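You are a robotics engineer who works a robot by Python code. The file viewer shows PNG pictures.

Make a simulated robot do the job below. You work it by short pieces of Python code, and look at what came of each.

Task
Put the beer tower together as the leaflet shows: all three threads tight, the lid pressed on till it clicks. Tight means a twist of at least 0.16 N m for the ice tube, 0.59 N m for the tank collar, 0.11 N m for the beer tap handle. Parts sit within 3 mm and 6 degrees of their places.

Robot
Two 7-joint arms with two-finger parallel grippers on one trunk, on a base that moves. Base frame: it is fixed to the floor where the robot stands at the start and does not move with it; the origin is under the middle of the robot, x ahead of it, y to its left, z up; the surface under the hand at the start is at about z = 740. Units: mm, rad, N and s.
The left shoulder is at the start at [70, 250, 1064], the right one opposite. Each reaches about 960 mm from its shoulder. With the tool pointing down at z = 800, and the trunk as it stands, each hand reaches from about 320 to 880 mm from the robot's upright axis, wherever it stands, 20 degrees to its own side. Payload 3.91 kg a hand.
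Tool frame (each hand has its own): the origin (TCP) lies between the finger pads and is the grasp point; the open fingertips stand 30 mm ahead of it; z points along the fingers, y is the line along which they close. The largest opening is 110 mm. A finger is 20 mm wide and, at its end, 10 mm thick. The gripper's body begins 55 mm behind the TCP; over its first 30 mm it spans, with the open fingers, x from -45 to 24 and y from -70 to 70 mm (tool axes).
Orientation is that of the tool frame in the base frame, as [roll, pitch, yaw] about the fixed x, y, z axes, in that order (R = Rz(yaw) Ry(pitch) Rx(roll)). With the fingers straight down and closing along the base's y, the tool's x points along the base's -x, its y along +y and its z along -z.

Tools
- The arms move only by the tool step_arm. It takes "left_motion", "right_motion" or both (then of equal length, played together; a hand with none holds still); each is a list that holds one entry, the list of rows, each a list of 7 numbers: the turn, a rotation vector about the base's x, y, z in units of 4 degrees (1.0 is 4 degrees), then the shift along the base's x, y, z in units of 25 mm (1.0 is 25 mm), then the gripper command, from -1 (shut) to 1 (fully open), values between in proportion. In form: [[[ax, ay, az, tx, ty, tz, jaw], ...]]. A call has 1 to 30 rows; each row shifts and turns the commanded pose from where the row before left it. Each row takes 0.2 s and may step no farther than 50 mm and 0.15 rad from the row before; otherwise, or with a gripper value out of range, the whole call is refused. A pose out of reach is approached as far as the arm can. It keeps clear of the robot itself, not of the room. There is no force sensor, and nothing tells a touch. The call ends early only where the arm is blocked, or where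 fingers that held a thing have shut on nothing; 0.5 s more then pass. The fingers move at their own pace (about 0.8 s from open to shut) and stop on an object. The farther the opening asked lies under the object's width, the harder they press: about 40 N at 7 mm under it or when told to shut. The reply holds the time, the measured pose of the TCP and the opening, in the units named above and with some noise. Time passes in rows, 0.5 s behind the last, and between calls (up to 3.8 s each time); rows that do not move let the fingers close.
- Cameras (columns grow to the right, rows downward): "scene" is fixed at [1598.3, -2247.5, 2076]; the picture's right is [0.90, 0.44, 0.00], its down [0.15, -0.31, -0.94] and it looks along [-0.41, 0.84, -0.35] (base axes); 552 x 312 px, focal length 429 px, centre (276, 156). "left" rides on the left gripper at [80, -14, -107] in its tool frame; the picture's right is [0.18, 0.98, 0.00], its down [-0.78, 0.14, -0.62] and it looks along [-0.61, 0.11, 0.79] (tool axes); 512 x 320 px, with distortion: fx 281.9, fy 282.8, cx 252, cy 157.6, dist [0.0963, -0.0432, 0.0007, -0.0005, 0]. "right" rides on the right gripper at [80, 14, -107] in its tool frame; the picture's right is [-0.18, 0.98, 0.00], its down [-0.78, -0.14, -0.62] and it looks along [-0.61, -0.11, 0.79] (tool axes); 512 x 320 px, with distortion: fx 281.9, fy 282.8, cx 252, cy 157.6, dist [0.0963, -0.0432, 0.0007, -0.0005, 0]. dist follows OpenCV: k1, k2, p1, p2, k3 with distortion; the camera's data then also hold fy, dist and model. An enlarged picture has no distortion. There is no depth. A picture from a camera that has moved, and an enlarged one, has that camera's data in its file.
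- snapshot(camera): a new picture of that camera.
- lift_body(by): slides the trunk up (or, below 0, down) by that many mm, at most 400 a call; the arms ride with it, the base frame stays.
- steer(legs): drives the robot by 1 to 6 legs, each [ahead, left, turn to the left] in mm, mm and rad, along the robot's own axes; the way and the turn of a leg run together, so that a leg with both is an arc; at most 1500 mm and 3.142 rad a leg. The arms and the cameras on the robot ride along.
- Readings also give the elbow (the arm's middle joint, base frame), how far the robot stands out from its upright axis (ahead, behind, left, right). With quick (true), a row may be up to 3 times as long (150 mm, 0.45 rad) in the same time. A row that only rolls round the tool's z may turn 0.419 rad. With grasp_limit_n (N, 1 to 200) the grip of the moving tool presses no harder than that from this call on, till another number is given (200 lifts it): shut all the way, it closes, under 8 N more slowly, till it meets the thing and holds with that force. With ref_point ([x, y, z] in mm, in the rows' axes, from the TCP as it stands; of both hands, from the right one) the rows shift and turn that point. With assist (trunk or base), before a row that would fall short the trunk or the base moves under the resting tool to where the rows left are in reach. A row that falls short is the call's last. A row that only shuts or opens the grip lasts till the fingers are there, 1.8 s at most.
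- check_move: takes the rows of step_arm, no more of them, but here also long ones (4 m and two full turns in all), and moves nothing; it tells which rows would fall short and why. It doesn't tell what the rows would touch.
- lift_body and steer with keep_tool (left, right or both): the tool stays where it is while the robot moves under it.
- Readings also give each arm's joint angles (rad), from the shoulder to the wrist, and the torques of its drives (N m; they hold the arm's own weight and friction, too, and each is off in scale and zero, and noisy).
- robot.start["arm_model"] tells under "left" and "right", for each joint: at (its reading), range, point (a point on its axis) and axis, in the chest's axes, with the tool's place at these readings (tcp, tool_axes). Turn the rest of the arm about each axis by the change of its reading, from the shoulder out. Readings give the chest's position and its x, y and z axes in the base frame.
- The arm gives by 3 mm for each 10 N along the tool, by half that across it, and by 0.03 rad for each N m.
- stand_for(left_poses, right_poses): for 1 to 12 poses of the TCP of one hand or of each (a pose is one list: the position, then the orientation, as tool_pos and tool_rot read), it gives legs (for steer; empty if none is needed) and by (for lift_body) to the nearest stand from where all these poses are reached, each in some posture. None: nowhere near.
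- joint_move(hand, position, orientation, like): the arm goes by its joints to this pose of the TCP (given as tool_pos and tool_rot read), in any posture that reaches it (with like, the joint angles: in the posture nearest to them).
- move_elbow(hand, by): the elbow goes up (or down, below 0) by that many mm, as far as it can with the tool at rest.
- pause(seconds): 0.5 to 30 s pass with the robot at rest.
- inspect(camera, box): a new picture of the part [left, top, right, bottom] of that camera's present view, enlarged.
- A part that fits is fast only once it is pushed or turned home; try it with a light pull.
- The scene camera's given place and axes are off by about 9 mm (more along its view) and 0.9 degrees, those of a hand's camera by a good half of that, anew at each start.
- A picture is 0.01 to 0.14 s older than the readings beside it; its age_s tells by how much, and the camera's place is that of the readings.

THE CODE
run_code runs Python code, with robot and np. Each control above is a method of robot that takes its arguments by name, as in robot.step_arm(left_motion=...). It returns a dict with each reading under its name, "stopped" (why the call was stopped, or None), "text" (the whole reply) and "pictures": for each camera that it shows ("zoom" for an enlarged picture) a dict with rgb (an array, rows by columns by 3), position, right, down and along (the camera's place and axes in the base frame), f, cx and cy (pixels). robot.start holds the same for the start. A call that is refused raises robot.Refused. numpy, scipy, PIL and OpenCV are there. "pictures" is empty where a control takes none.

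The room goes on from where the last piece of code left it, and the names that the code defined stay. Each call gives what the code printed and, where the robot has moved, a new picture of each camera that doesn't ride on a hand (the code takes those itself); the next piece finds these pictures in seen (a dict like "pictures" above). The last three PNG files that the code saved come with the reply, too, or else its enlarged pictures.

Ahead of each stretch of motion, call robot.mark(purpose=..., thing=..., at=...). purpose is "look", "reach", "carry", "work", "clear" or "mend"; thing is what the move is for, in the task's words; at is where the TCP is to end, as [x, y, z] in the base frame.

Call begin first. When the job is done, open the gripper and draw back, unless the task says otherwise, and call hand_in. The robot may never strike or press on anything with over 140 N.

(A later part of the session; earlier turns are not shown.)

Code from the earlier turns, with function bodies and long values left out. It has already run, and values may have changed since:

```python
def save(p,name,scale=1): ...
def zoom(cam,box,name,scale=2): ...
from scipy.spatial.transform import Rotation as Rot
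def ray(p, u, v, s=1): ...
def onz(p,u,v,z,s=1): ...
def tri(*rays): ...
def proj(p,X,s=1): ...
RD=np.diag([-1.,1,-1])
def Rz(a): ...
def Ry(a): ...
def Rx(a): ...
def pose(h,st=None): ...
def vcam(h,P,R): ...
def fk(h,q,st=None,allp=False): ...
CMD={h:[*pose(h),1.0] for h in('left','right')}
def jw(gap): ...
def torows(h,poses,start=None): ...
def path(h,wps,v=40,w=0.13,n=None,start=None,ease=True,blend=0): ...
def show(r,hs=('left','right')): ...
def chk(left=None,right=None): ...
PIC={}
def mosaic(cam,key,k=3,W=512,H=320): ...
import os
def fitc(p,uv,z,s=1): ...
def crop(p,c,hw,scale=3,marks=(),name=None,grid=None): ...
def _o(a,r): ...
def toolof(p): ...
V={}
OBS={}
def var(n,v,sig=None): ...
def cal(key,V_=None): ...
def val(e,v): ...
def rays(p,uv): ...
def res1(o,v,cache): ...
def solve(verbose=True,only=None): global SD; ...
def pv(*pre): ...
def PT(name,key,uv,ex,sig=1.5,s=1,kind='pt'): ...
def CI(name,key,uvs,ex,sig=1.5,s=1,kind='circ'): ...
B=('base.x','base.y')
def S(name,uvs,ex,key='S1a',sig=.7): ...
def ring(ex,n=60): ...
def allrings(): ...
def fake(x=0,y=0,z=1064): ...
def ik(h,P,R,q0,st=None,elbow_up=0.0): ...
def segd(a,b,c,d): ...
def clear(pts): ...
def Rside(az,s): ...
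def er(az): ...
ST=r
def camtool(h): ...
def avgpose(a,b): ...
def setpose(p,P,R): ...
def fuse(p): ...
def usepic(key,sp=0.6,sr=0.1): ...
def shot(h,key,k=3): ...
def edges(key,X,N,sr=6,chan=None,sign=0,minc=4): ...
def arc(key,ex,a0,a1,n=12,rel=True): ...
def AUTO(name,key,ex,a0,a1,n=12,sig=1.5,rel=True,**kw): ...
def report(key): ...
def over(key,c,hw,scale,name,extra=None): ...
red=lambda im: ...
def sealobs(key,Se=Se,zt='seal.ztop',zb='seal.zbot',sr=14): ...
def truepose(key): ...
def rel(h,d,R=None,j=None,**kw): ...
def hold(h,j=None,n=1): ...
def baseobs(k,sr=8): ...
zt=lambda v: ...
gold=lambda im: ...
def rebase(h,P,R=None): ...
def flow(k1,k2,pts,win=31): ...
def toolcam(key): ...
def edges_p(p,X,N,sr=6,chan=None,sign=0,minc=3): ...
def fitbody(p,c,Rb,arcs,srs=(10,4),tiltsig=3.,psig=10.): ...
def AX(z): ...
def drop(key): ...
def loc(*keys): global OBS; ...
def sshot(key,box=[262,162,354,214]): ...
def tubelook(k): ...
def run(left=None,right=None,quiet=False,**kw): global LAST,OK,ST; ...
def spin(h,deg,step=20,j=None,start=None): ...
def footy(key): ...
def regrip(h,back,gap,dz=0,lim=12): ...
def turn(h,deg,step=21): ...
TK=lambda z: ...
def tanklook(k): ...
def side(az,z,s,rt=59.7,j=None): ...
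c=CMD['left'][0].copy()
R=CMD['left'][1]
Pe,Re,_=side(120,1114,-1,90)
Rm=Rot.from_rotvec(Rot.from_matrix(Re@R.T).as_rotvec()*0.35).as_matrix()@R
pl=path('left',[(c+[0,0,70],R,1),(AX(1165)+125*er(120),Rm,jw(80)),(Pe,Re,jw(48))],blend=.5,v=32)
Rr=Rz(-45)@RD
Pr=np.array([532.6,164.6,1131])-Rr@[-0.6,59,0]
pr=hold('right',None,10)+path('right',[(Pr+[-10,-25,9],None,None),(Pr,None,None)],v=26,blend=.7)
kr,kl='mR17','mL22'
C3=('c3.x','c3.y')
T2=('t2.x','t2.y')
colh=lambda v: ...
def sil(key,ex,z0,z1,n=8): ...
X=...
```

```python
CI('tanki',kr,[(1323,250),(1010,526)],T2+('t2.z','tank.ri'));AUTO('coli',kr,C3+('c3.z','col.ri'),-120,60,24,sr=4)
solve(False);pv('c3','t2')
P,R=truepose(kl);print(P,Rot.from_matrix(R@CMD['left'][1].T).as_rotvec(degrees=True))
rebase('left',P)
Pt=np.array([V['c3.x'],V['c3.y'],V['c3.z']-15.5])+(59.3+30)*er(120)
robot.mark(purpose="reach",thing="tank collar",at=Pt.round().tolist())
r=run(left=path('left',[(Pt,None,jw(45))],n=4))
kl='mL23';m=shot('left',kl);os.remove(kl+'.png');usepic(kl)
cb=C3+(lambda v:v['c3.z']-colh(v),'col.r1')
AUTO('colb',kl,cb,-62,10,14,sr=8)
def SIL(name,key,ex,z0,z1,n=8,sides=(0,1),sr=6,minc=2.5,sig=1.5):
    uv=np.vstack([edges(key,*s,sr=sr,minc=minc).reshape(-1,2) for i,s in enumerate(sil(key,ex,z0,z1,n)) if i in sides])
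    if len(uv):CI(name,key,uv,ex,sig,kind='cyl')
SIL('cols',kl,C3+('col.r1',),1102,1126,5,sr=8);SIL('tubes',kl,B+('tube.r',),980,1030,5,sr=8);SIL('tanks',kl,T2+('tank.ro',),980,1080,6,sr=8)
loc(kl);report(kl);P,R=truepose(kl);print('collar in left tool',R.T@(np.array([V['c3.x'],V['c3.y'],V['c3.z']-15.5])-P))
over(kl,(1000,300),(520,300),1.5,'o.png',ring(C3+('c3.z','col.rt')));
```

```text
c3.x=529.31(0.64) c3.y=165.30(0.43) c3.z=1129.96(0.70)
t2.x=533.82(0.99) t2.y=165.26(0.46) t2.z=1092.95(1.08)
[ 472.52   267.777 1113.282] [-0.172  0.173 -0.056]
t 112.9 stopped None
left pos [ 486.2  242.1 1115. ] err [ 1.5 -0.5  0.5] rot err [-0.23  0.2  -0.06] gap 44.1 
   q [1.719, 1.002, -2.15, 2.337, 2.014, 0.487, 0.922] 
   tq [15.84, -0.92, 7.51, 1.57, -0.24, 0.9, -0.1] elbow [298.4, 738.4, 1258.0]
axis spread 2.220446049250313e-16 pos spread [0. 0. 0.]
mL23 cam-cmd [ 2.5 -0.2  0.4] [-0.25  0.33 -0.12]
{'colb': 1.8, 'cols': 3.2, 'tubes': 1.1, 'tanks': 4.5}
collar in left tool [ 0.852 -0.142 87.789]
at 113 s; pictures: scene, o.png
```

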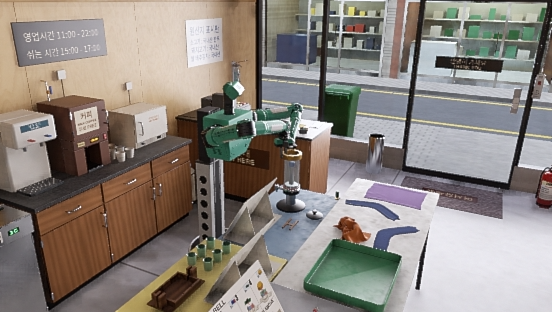

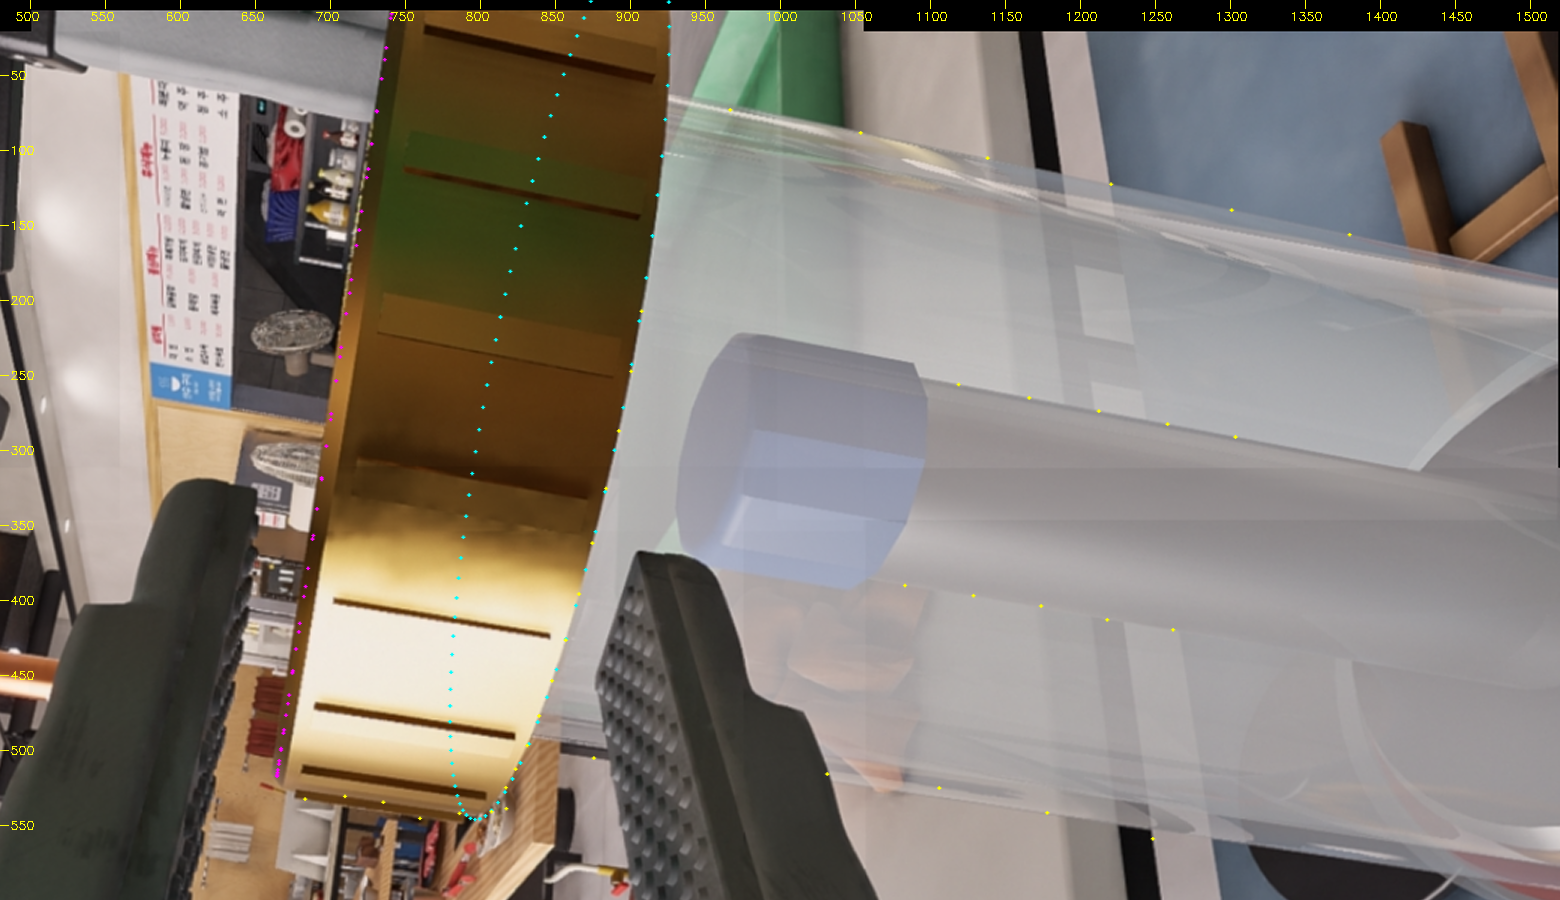

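```python
drop('mL23')
P=CMD['left'][0]+1.6*er(120);R=CMD['left'][1]
r=run(left=[[P,R,jw(40)],[P,R,jw(36)]]+[[P,R,-1]]*5)
kl='mL24';m=shot('left',kl);os.remove(kl+'.png');usepic(kl)
SIL('tubes',kl,B+('tube.r',),980,1030,5,sr=6);SIL('tanks',kl,T2+('tank.ro',),980,1080,6,sides=(0,),sr=6);AUTO('colb',kl,cb,-15,15,8,sr=8)
loc(kl);report(kl);P,R=truepose(kl);print('collar in left tool',R.T@(np.array([V['c3.x'],V['c3.y'],V['c3.z']-15.5])-P))
print(flow('mL23','mL24',[(702,401),(846,424),(690,471),(748,114),(906,145),(682,513),(965,225),(1090,245)],21))
over(kl,(1000,300),(520,300),1.5,'o.png',ring(C3+('c3.z','col.rt')));show(ST,['right'])
```

```text
t 114.7 stopped None
left pos [ 484.9  242.9 1116.1] err [ 1.  -1.1  1.6] rot err [-0.28  0.17 -0.23] gap 31.4 
   q [1.717, 1.009, -2.149, 2.339, 2.004, 0.482, 0.93] 
   tq [16.37, -0.18, 7.63, 0.66, -0.07, 1.01, -0.05] elbow [296.1, 739.4, 1258.0]
axis spread 1.1102230246251565e-16 pos spread [0. 0. 0.]
mL24 cam-cmd [ 1.9 -1.1  0.8] [-0.32  0.28 -0.2 ]
{'tubes': 0.6, 'tanks': 1.5, 'colb': 1.4}
collar in left tool [ 0.433  0.314 89.008]
[[ 2.6 -2.8]
 [ 0.3 -3.5]
 [ 2.5 -3.4]
 [ 0.9 -0.1]
 [ 0.1 -0.2]
 [ 2.3 -3.6]
 [-6.  -1.3]
 [-1.9 -1.9]]
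t 114.7 stopped None
right pos [ 487.   124.  1130.9] err [-3.5  0.7 -0.1] rot err [-0.06 -0.11  0.05] gap 15.1 
   q [1.983, 0.421, -1.799, 1.927, -1.237, 1.395, -0.92] 
   tq [21.34, 0.23, 8.55, -3.03, 0.04, 0.14, -0.07] elbow [412.6, -238.0, 1380.8]
at 115 s; pictures: scene, o.png
```

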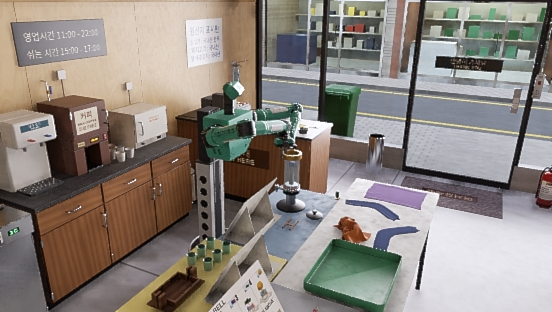

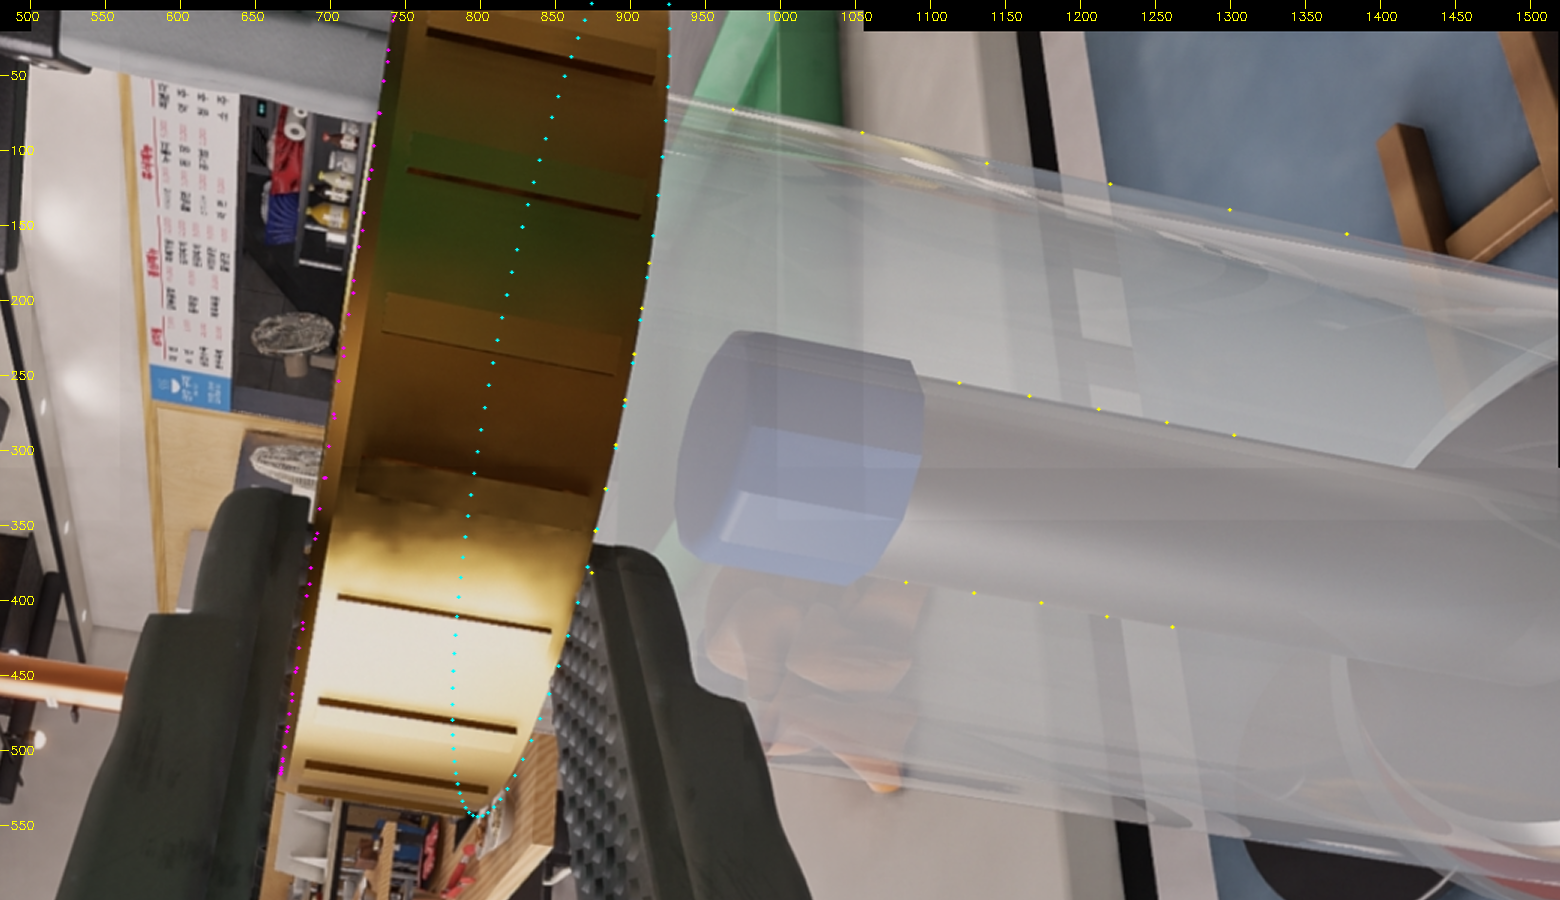

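```python
drop('mL24')
robot.mark(purpose="clear",thing="tank collar",at=[490,124,1172])
r=run(right=hold('right',jw(32),1));show(ST,['left'])
m=shot('left','mL25');os.remove('mL25.png')
cpts=[(705,398),(846,421),(693,468),(750,114),(906,145),(684,510),(765,22),(915,52)]
print(flow('mL24','mL25',cpts,21).tolist())
crop(m,(1000,300),(520,300),1.2,[],'o.png');
```

```text
t 115.4 stopped None
right pos [ 487.1  123.2 1131. ] err [-3.4 -0.1  0. ] rot err [-0.11 -0.06  0.05] gap 32.3 
   q [1.983, 0.421, -1.799, 1.927, -1.236, 1.395, -0.918] 
   tq [20.66, 0.14, 7.91, -2.83, -0.14, -0.1, -0.03] elbow [412.6, -238.0, 1380.8]
t 115.4 stopped None
left pos [ 485.3  243.  1116. ] err [ 1.4 -1.   1.5] rot err [ 0.15  0.22 -0.17] gap 31.4 
   q [1.726, 1.007, -2.154, 2.339, 2.019, 0.478, 0.915] 
   tq [16.93, -1.57, 8.2, 1.76, -0.32, 1.11, -0.07] elbow [293.7, 738.4, 1261.4]
axis spread 2.220446049250313e-16 pos spread [0. 0. 0.]
mL25 cam-cmd [ 2.7 -0.4  1. ] [ 0.27  0.28 -0.03]
[[0.20000000298023224, 0.0], [0.20000000298023224, 0.0], [0.20000000298023224, 0.0], [39.0, 32.5], [-0.20000000298023224, 0.0], [0.0, 0.10000000149011612], [0.4000000059604645, 0.20000000298023224], [-0.5, 0.0]]
at 115 s; pictures: scene, o.png
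```

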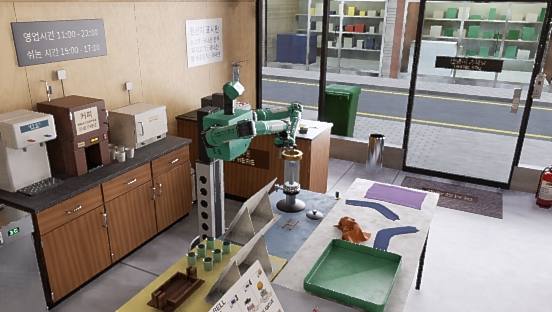

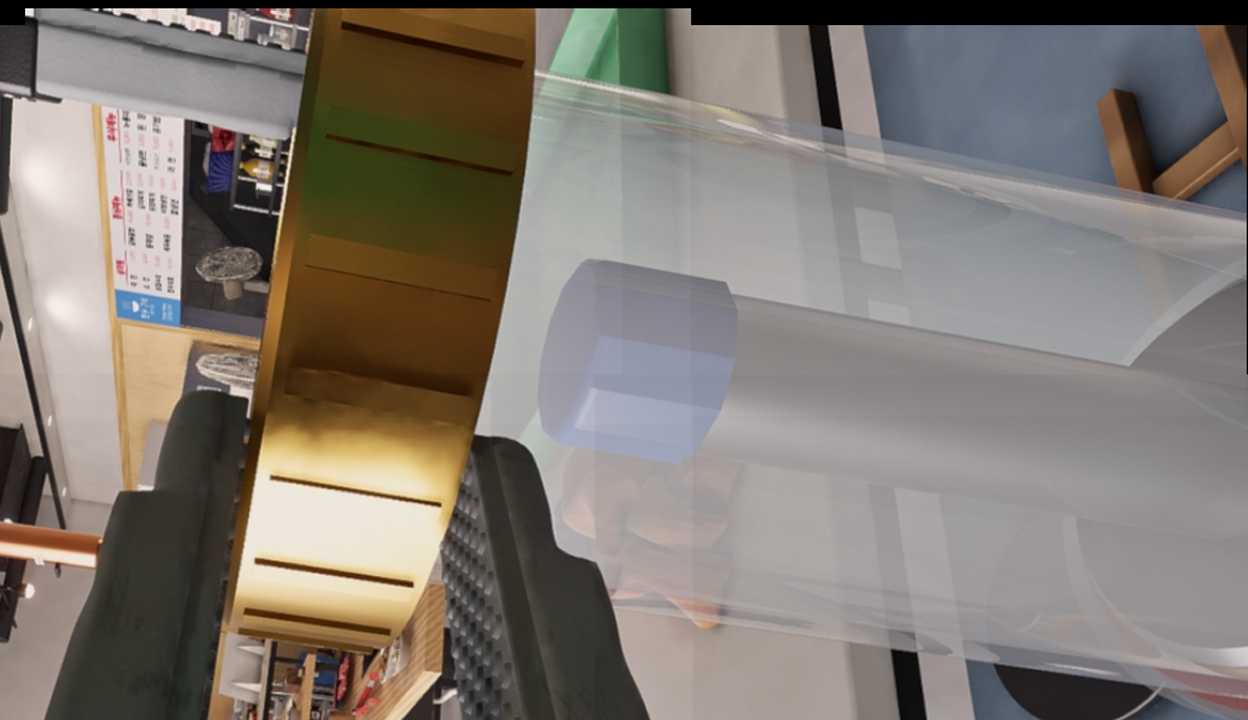

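```python
rebase('right',[487.6,124.0,1130.8]);c=CMD['right'][0]
pr=path('right',[(c+[0,0,42],None,jw(32)),((533.3,165,1172),None,1)],v=20,blend=.4)
pl=hold('left',None,3)+path('left',[(CMD['left'][0]+[3.3,-0.3,-4],None,None),(CMD['left'][0]+[3.3,-0.3,-25],None,None)],n=4)
robot.mark(purpose="carry",thing="tank collar",at=(AX(897)+89*er(120)).round().tolist())
r=run(left=pl,right=pr)
m=shot('right','mR18');m=shot('left','mL26');os.remove('mL26.png');print(flow('mL25','mL26',cpts,21).round(1).tolist())
```

```text
t 117.3 stopped None
left pos [ 489.   242.1 1090.9] err [ 1.8 -1.6  1.4] rot err [ 0.15  0.22 -0.17] gap 31.8 
   q [1.653, 0.991, -2.149, 2.304, 1.946, 0.501, 0.934] 
   tq [17.32, -0.7, 8.45, 2.47, -0.27, 1.15, -0.12] elbow [299.0, 732.3, 1241.8]
right pos [ 532.4  164.2 1172.4] err [-0.9 -0.8  0.4] rot err [ 0.02 -0.02  0.05] gap 109.8 
   q [1.997, 0.302, -1.756, 1.698, -1.176, 1.471, -1.016] 
   tq [22.55, 1.16, 8.32, -3.53, -0.11, -0.13, 0.01] elbow [428.1, -191.0, 1394.6]
axis spread 1.1102230246251565e-16 pos spread [0. 0. 0.]
mR18 cam-cmd [-0.8 -0.6  0.9] [ 0.03 -0.07  0.09]
axis spread 1.1102230246251565e-16 pos spread [0. 0. 0.]
mL26 cam-cmd [ 2.  -1.   0.7] [ 0.22  0.23 -0.15]
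[[0.10000000149011612, 0.0], [0.10000000149011612, -0.0], [0.20000000298023224, 0.0], [55.599998474121094, -42.0], [-0.0, -0.10000000149011612], [0.10000000149011612, 0.10000000149011612], [-0.10000000149011612, -0.10000000149011612], [-0.0, -0.10000000149011612]]
at 117 s; pictures: scene, mR18.png
```

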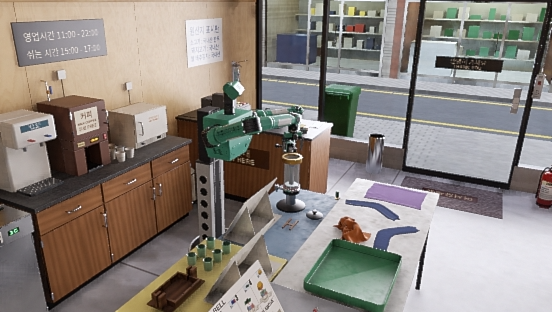

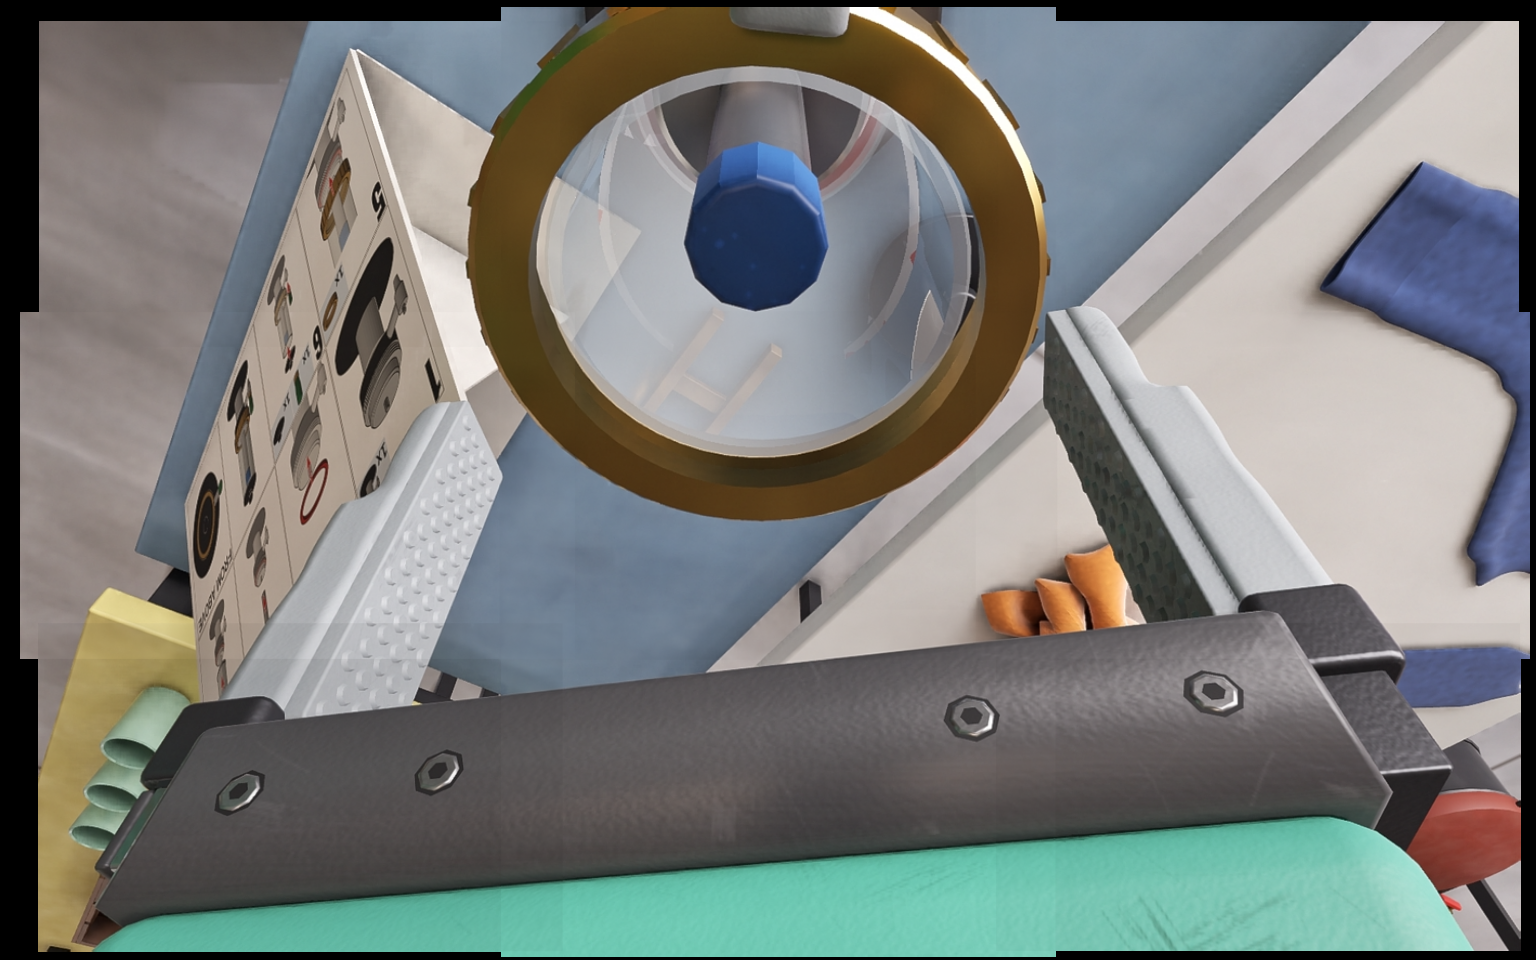

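```python
k='mR18';m=shot('right',k,6);os.remove(k+'.png');p=cal(k)
c,Rb,U1,e=fitbody(p,[532.7,164.8,1105.5],np.eye(3),[(0,52.05,0,355,60)],srs=(14,6),tiltsig=.3);print('collar',c,Rb[:,2],e)
c2,Rb,U2,e=fitbody(p,[533.2,165.2,1093.5],np.eye(3),[(0,46.86,0,355,60)],srs=(10,5),tiltsig=.1);print('tank',c2,Rb[:,2],e)
print('cap',fitc(p,np.array([(684,243),(693,277),(720,302),(755,311),(792,303),(819,278),(829,244)])*2,1064.5))
for u in[(745,31),(835,38)]: print('finger r',np.linalg.norm(onz(p,u[0]*2,u[1]*2,c[2]+8)[:2]-c[:2]))
crop(p,(1515,520),(620,540),1.1,[(U1,(255,255,0)),(U2,(0,255,255))],'o.png');
```

```text
axis spread 4.440892098500626e-16 pos spread [0. 0. 0.]
mR18 cam-cmd [-0.8 -0.6  0.9] [ 0.03 -0.07  0.09]
collar [ 532.397  164.153 1105.166] [-0.006 -0.007  1.   ] 0.23311538321409084
tank [ 532.582  164.078 1093.522] [-0. -0.  1.] 0.24609332171840956
cap (array([532.6, 162.9,  19.6]), np.float64(0.19))
finger r 59.56227831045844
finger r 60.233256239456125
at 117 s; pictures: o.png
```

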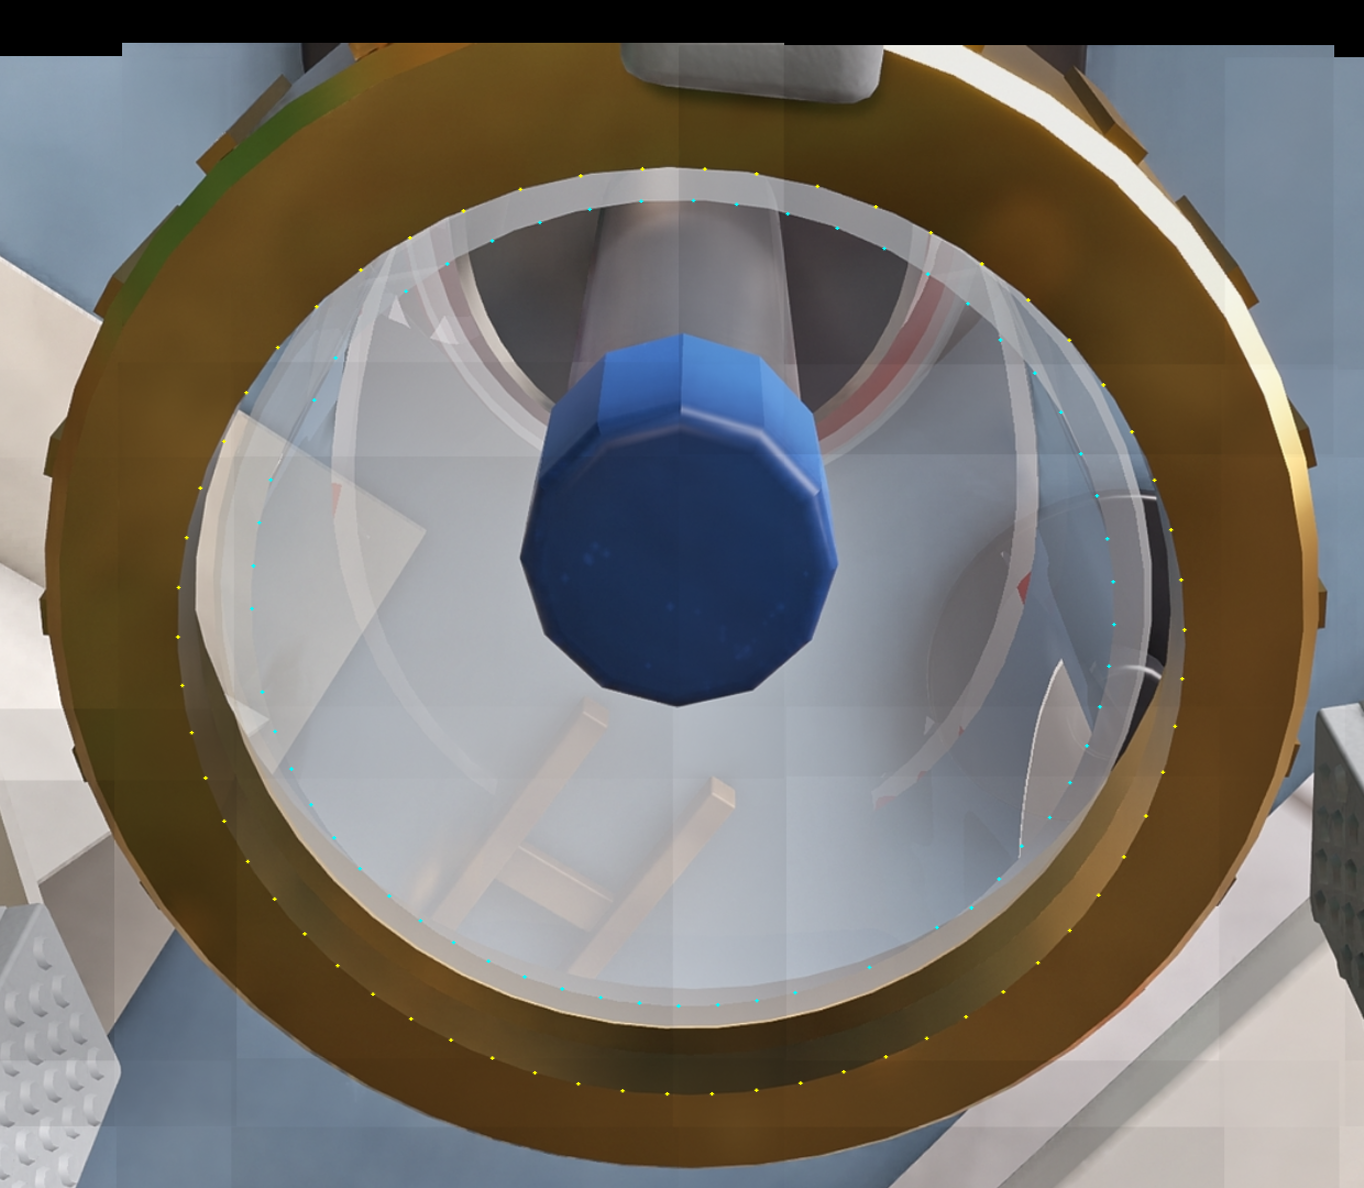

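```python
cpts=[(705,398),(846,421),(693,468),(906,145),(684,510),(765,22),(915,52)]
r=run(left=rel('left',(0,0,-20),n=4,ease=False))
m=shot('left','mL27');os.remove('mL27.png');f=flow('mL26','mL27',cpts,21);print(np.abs(f).max(1))
if np.median(np.abs(f).max(1))<1.5 and pose('left')[0][2]-CMD['left'][0][2]<3.5:
    r=run(left=rel('left',(0,0,-137),v=18))
    m=shot('left','mL28');f=flow('mL26','mL28',cpts,21);print(np.abs(f).max(1))
zoom('scene',[245,140,337,215],'a.png',3);
```

```text
t 118.6 stopped None
left pos [ 487.3  241.8 1070.1] err [ 0.1 -1.9  0.6] rot err [ 0.15  0.22 -0.17] gap 31.8 
   q [1.611, 0.972, -2.169, 2.279, 1.887, 0.536, 0.953] 
   tq [16.96, -0.06, 8.96, 2.0, -0.33, 1.28, -0.07] elbow [308.1, 726.8, 1236.1]
axis spread 2.220446049250313e-16 pos spread [0. 0. 0.]
mL27 cam-cmd [ 0.5 -1.7  1.2] [ 0.23  0.23 -0.04]
[0.1 0.2 0.1 0.  0.1 0.2 0.1]
t 120.7 stopped None
left pos [487.  243.2 933.3] err [-0.2 -0.5  0.8] rot err [0.1  0.19 0.11] gap 31.8 
   q [1.293, 0.864, -2.168, 2.039, 1.576, 0.684, 1.063] 
   tq [17.8, 2.26, 7.4, 4.49, -0.48, 0.82, -0.06] elbow [326.2, 702.2, 1151.9]
axis spread 2.220446049250313e-16 pos spread [0. 0. 0.]
mL28 cam-cmd [ 0.7 -2.2  0.2] [0.22 0.13 0.11]
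[  0.1   0.1   0.1 179.4   0.1   0.1   0.1]
at 121 s; pictures: scene, mL28.png, a.png
```

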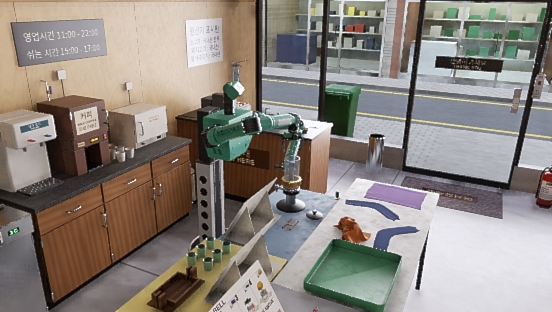

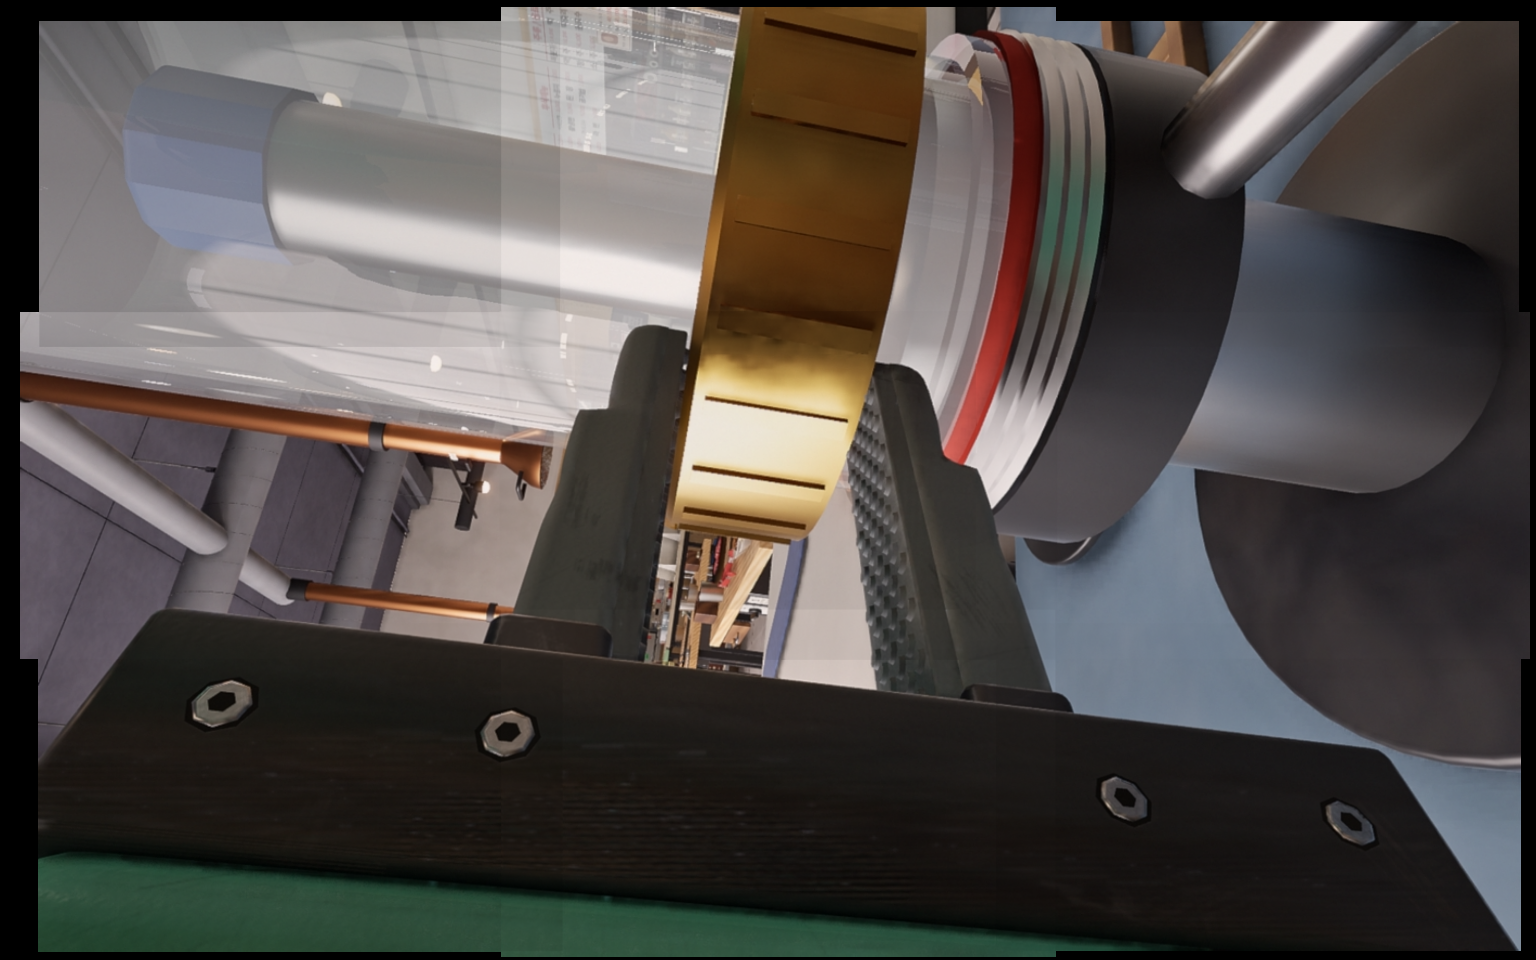

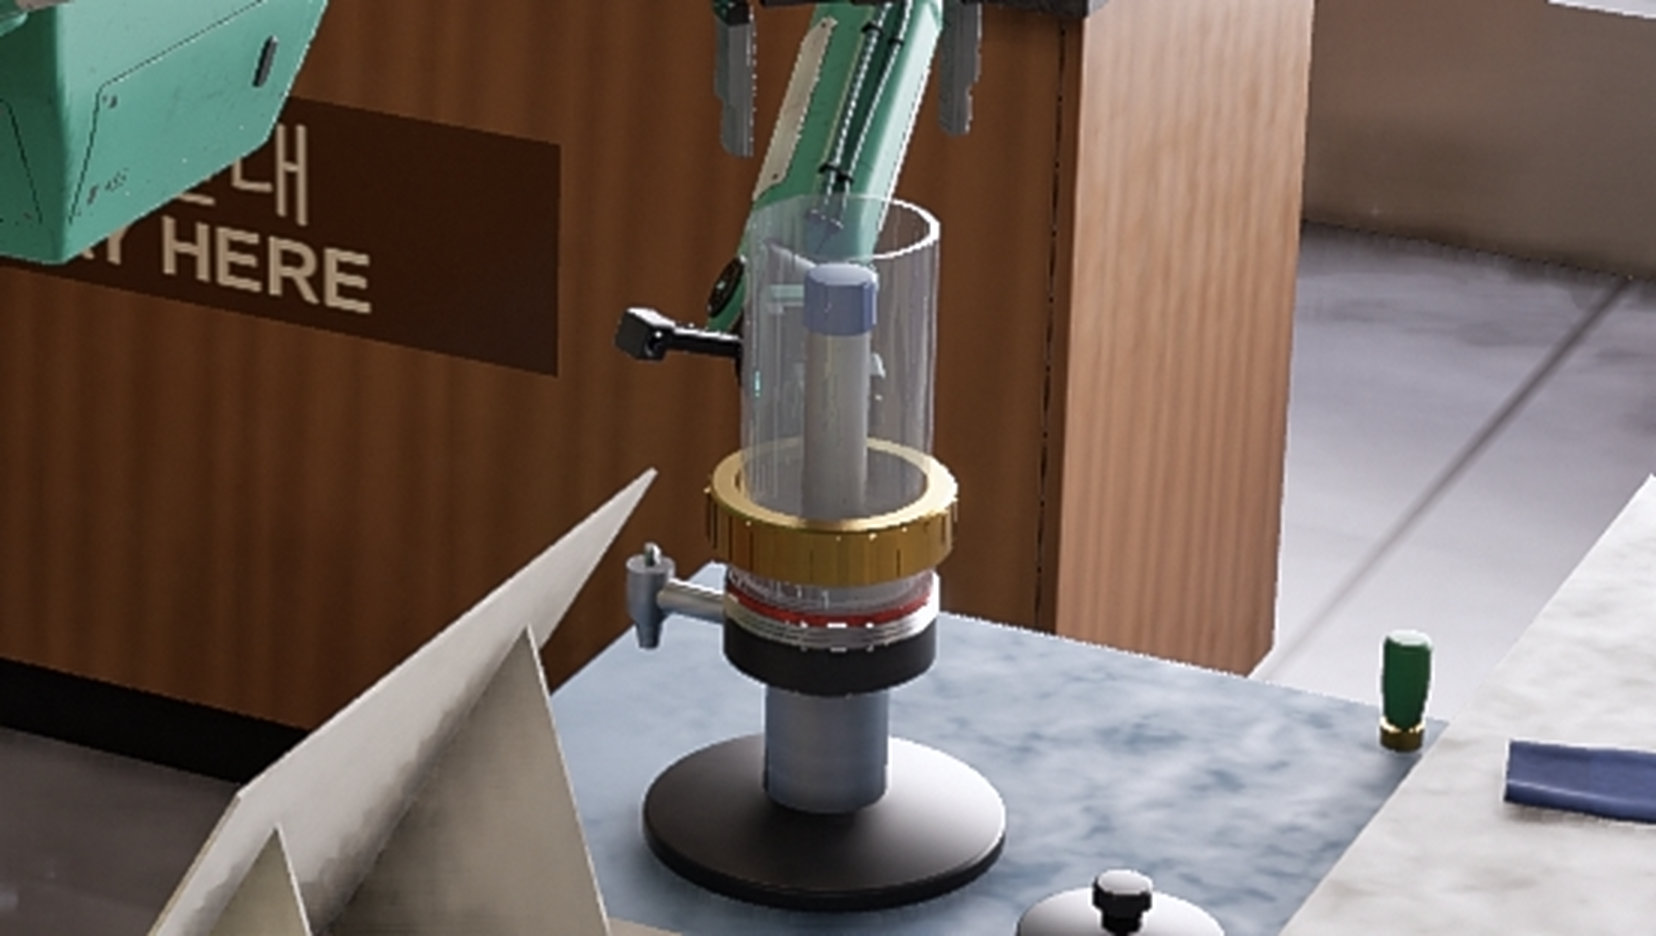

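```python
k='mL28';usepic(k)
def sideobs(k,sr=6,band=True):
    SIL('tubes',k,B+('tube.r',),985,1030,5,sr=sr);SIL('colm',k,B+('base.rc',),775,815,5,sr=sr)
    AUTO('h0',k,B+('base.zh0','base.rh'),-62,0,10,sr=sr);AUTO('plt',k,B+('base.zp','base.rp'),-140,-95,8,sr=sr,sign=1)
    if band: SIL('head',k,B+('base.rh',),851,868,4,sr=sr)
sideobs(k);AUTO('h1',k,B+('base.zh1','base.rh'),-45,45,12,sr=8)
solve(False);report(k);pv('left','base',k);P,R=truepose(k);print(P,'axis in tool',R.T@(AX(P[2])-P))
over(k,(1000,400),(520,400),1.5,'o.png',np.vstack([ring(B+('base.zsh','base.rsh')),ring((532.4,162.9,894.5,56))]));
```

```text
{'tubes': 0.2, 'colm': 0.2, 'h0': 4.2, 'plt': 0.3, 'head': 1.7, 'h1': 0.2}
left.t0=-1.34(0.20) left.r0=0.28(0.08) left.t1=-3.07(0.31) left.r1=0.13(0.07) left.t2=2.48(0.52) left.r2=0.02(0.05) left.f=-0.04(0.16)
base.x=532.86(0.28) base.y=163.75(0.29) base.zstud=922.59(0.57) base.rp=99.28(0.23) base.zp=752.74(0.71) base.rc=33.84(0.14) base.rh=57.65(0.17) base.zh0=848.45(0.61) base.zh1=876.39(0.50) base.zsh=889.28(0.77) base.rs=45.36(0.27) base.rs2=42.00(0.09) base.zs=909.20(0.50) base.rsh=57.83(0.23)
mL28.t0=0.34(0.50) mL28.r0=0.04(0.09) mL28.t1=-0.33(0.40) mL28.r1=0.06(0.09) mL28.t2=-0.10(0.51) mL28.r2=-0.03(0.07)
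[487.106 241.98  932.555] axis in tool [-0.392 -0.378 90.621]
at 121 s; pictures: o.png
```

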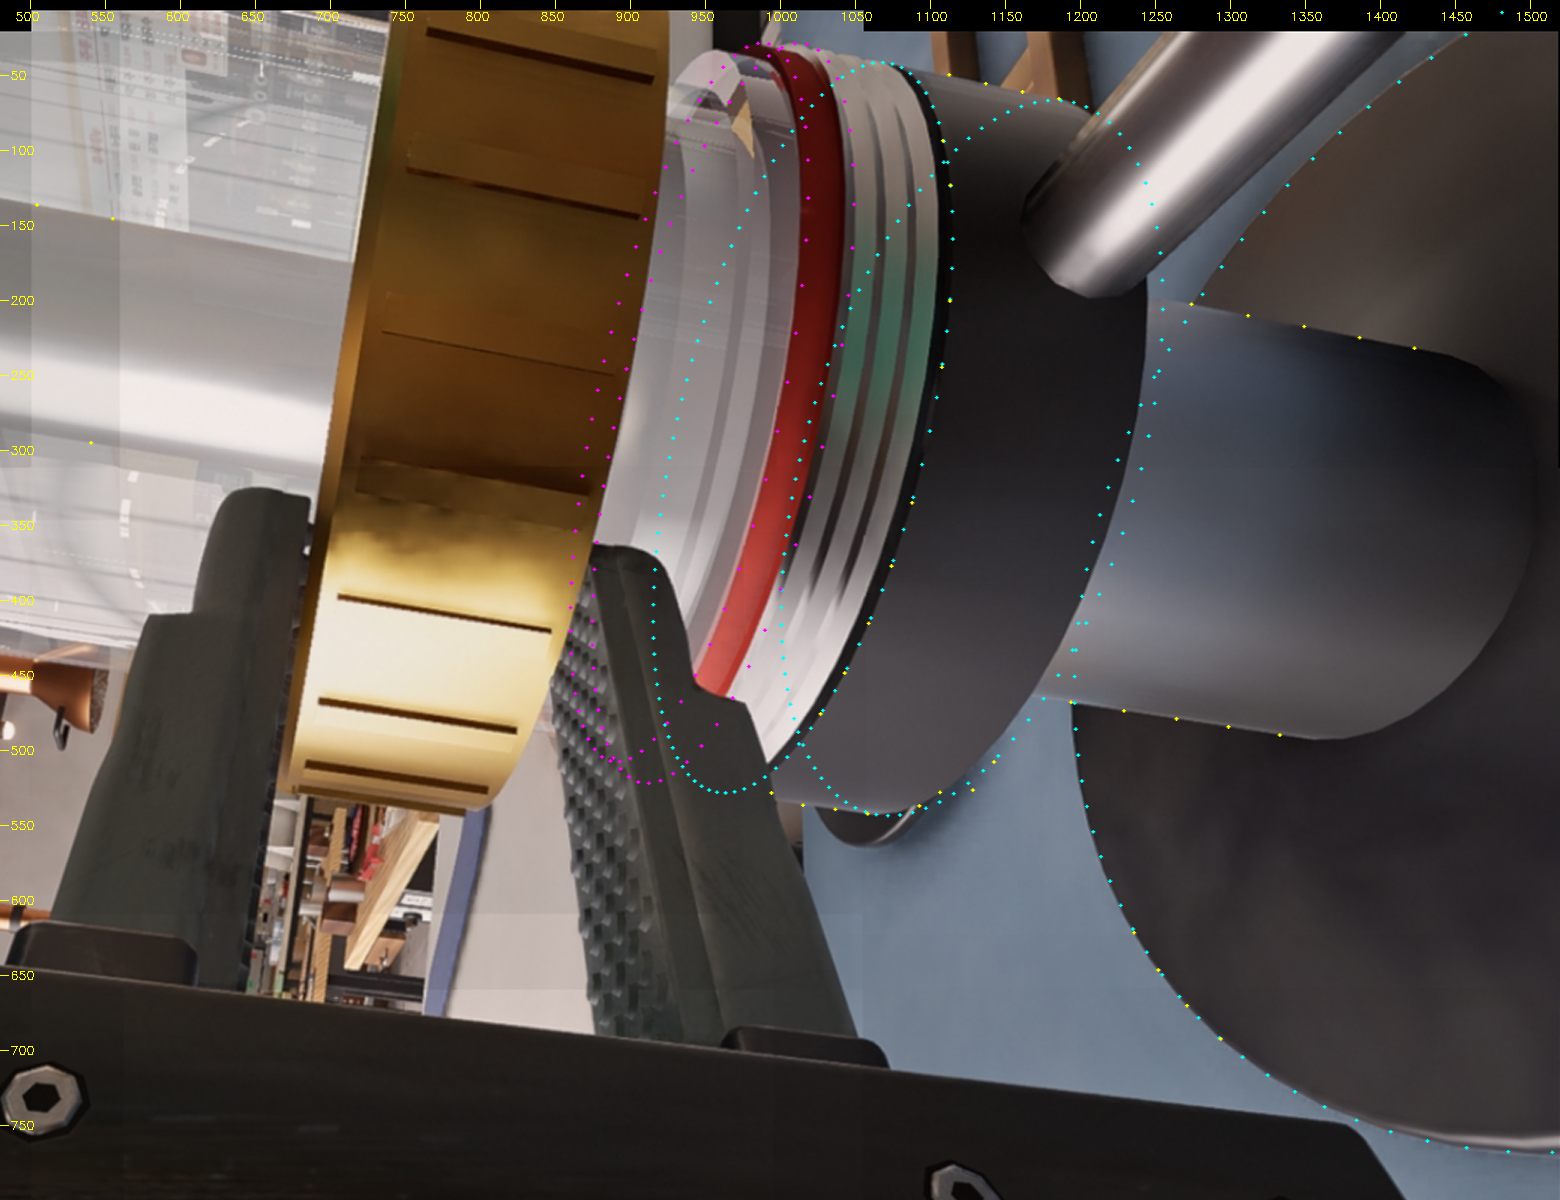

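```python
OBS.pop('h0@mL28');V['base.zh0']=850.3
def sideobs(k,sr=6):
    SIL('tubes',k,B+('tube.r',),960,1025,6,sr=sr);SIL('colm',k,B+('base.rc',),770,825,6,sr=sr)
    AUTO('h0',k,B+('base.zh0','base.rh'),-40,10,8,sr=sr);AUTO('plt',k,B+('base.zp','base.rp'),-140,-95,8,sr=sr,sign=1)
def sidelook(k,pic=True):
    m=shot('left',k);os.remove(k+'.png');usepic(k);sideobs(k,8);loc(k);sideobs(k,4);loc(k);report(k)
    P,R=truepose(k);print('tcp',P,'axis in tool',R.T@(AX(P[2])-P));PIC[k]['fit']=cal(k);PIC[k]['true']=(P,R)
    if pic: crop(m,(950,380),(570,380),1.3,[(o[2],(255,255,0)) for o in OBS.values() if o[1]==k],'o.png')
    drop(k);return P,R
c=CMD['left'][0]
r=run(left=path('left',[(c-1.0*er(120)+[0,0,-20],None,None),(c-1.0*er(120)+[0,0,-30.5],None,None)],n=7))
P,R=sidelook('mL29');print(np.abs(flow('mL28','mL29',cpts,21)).max(1))
```

```text
t 123.1 stopped None
left pos [488.  240.7 901.8] err [ 0.3 -2.2 -0.2] rot err [ 0.12  0.4  -0.12] gap 31.8 
   q [1.237, 0.831, -2.171, 1.967, 1.513, 0.719, 1.107] 
   tq [20.1, 5.13, 9.45, 5.18, -0.65, 2.36, -0.21] elbow [328.9, 693.0, 1134.5]
axis spread 1.1102230246251565e-16 pos spread [0. 0. 0.]
mL29 cam-cmd [ 1.5 -2.2 -1.4] [ 0.15  0.35 -0.07]
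{'tubes': 1.3, 'colm': 0.2, 'h0': 0.3, 'plt': 1.1}
tcp [488.608 241.088 901.001] axis in tool [ 0.253 -0.585 89.096]
[  0.3   0.8   0.5 213.7   0.7   3.    2.6]
at 123 s; pictures: scene, o.png
```

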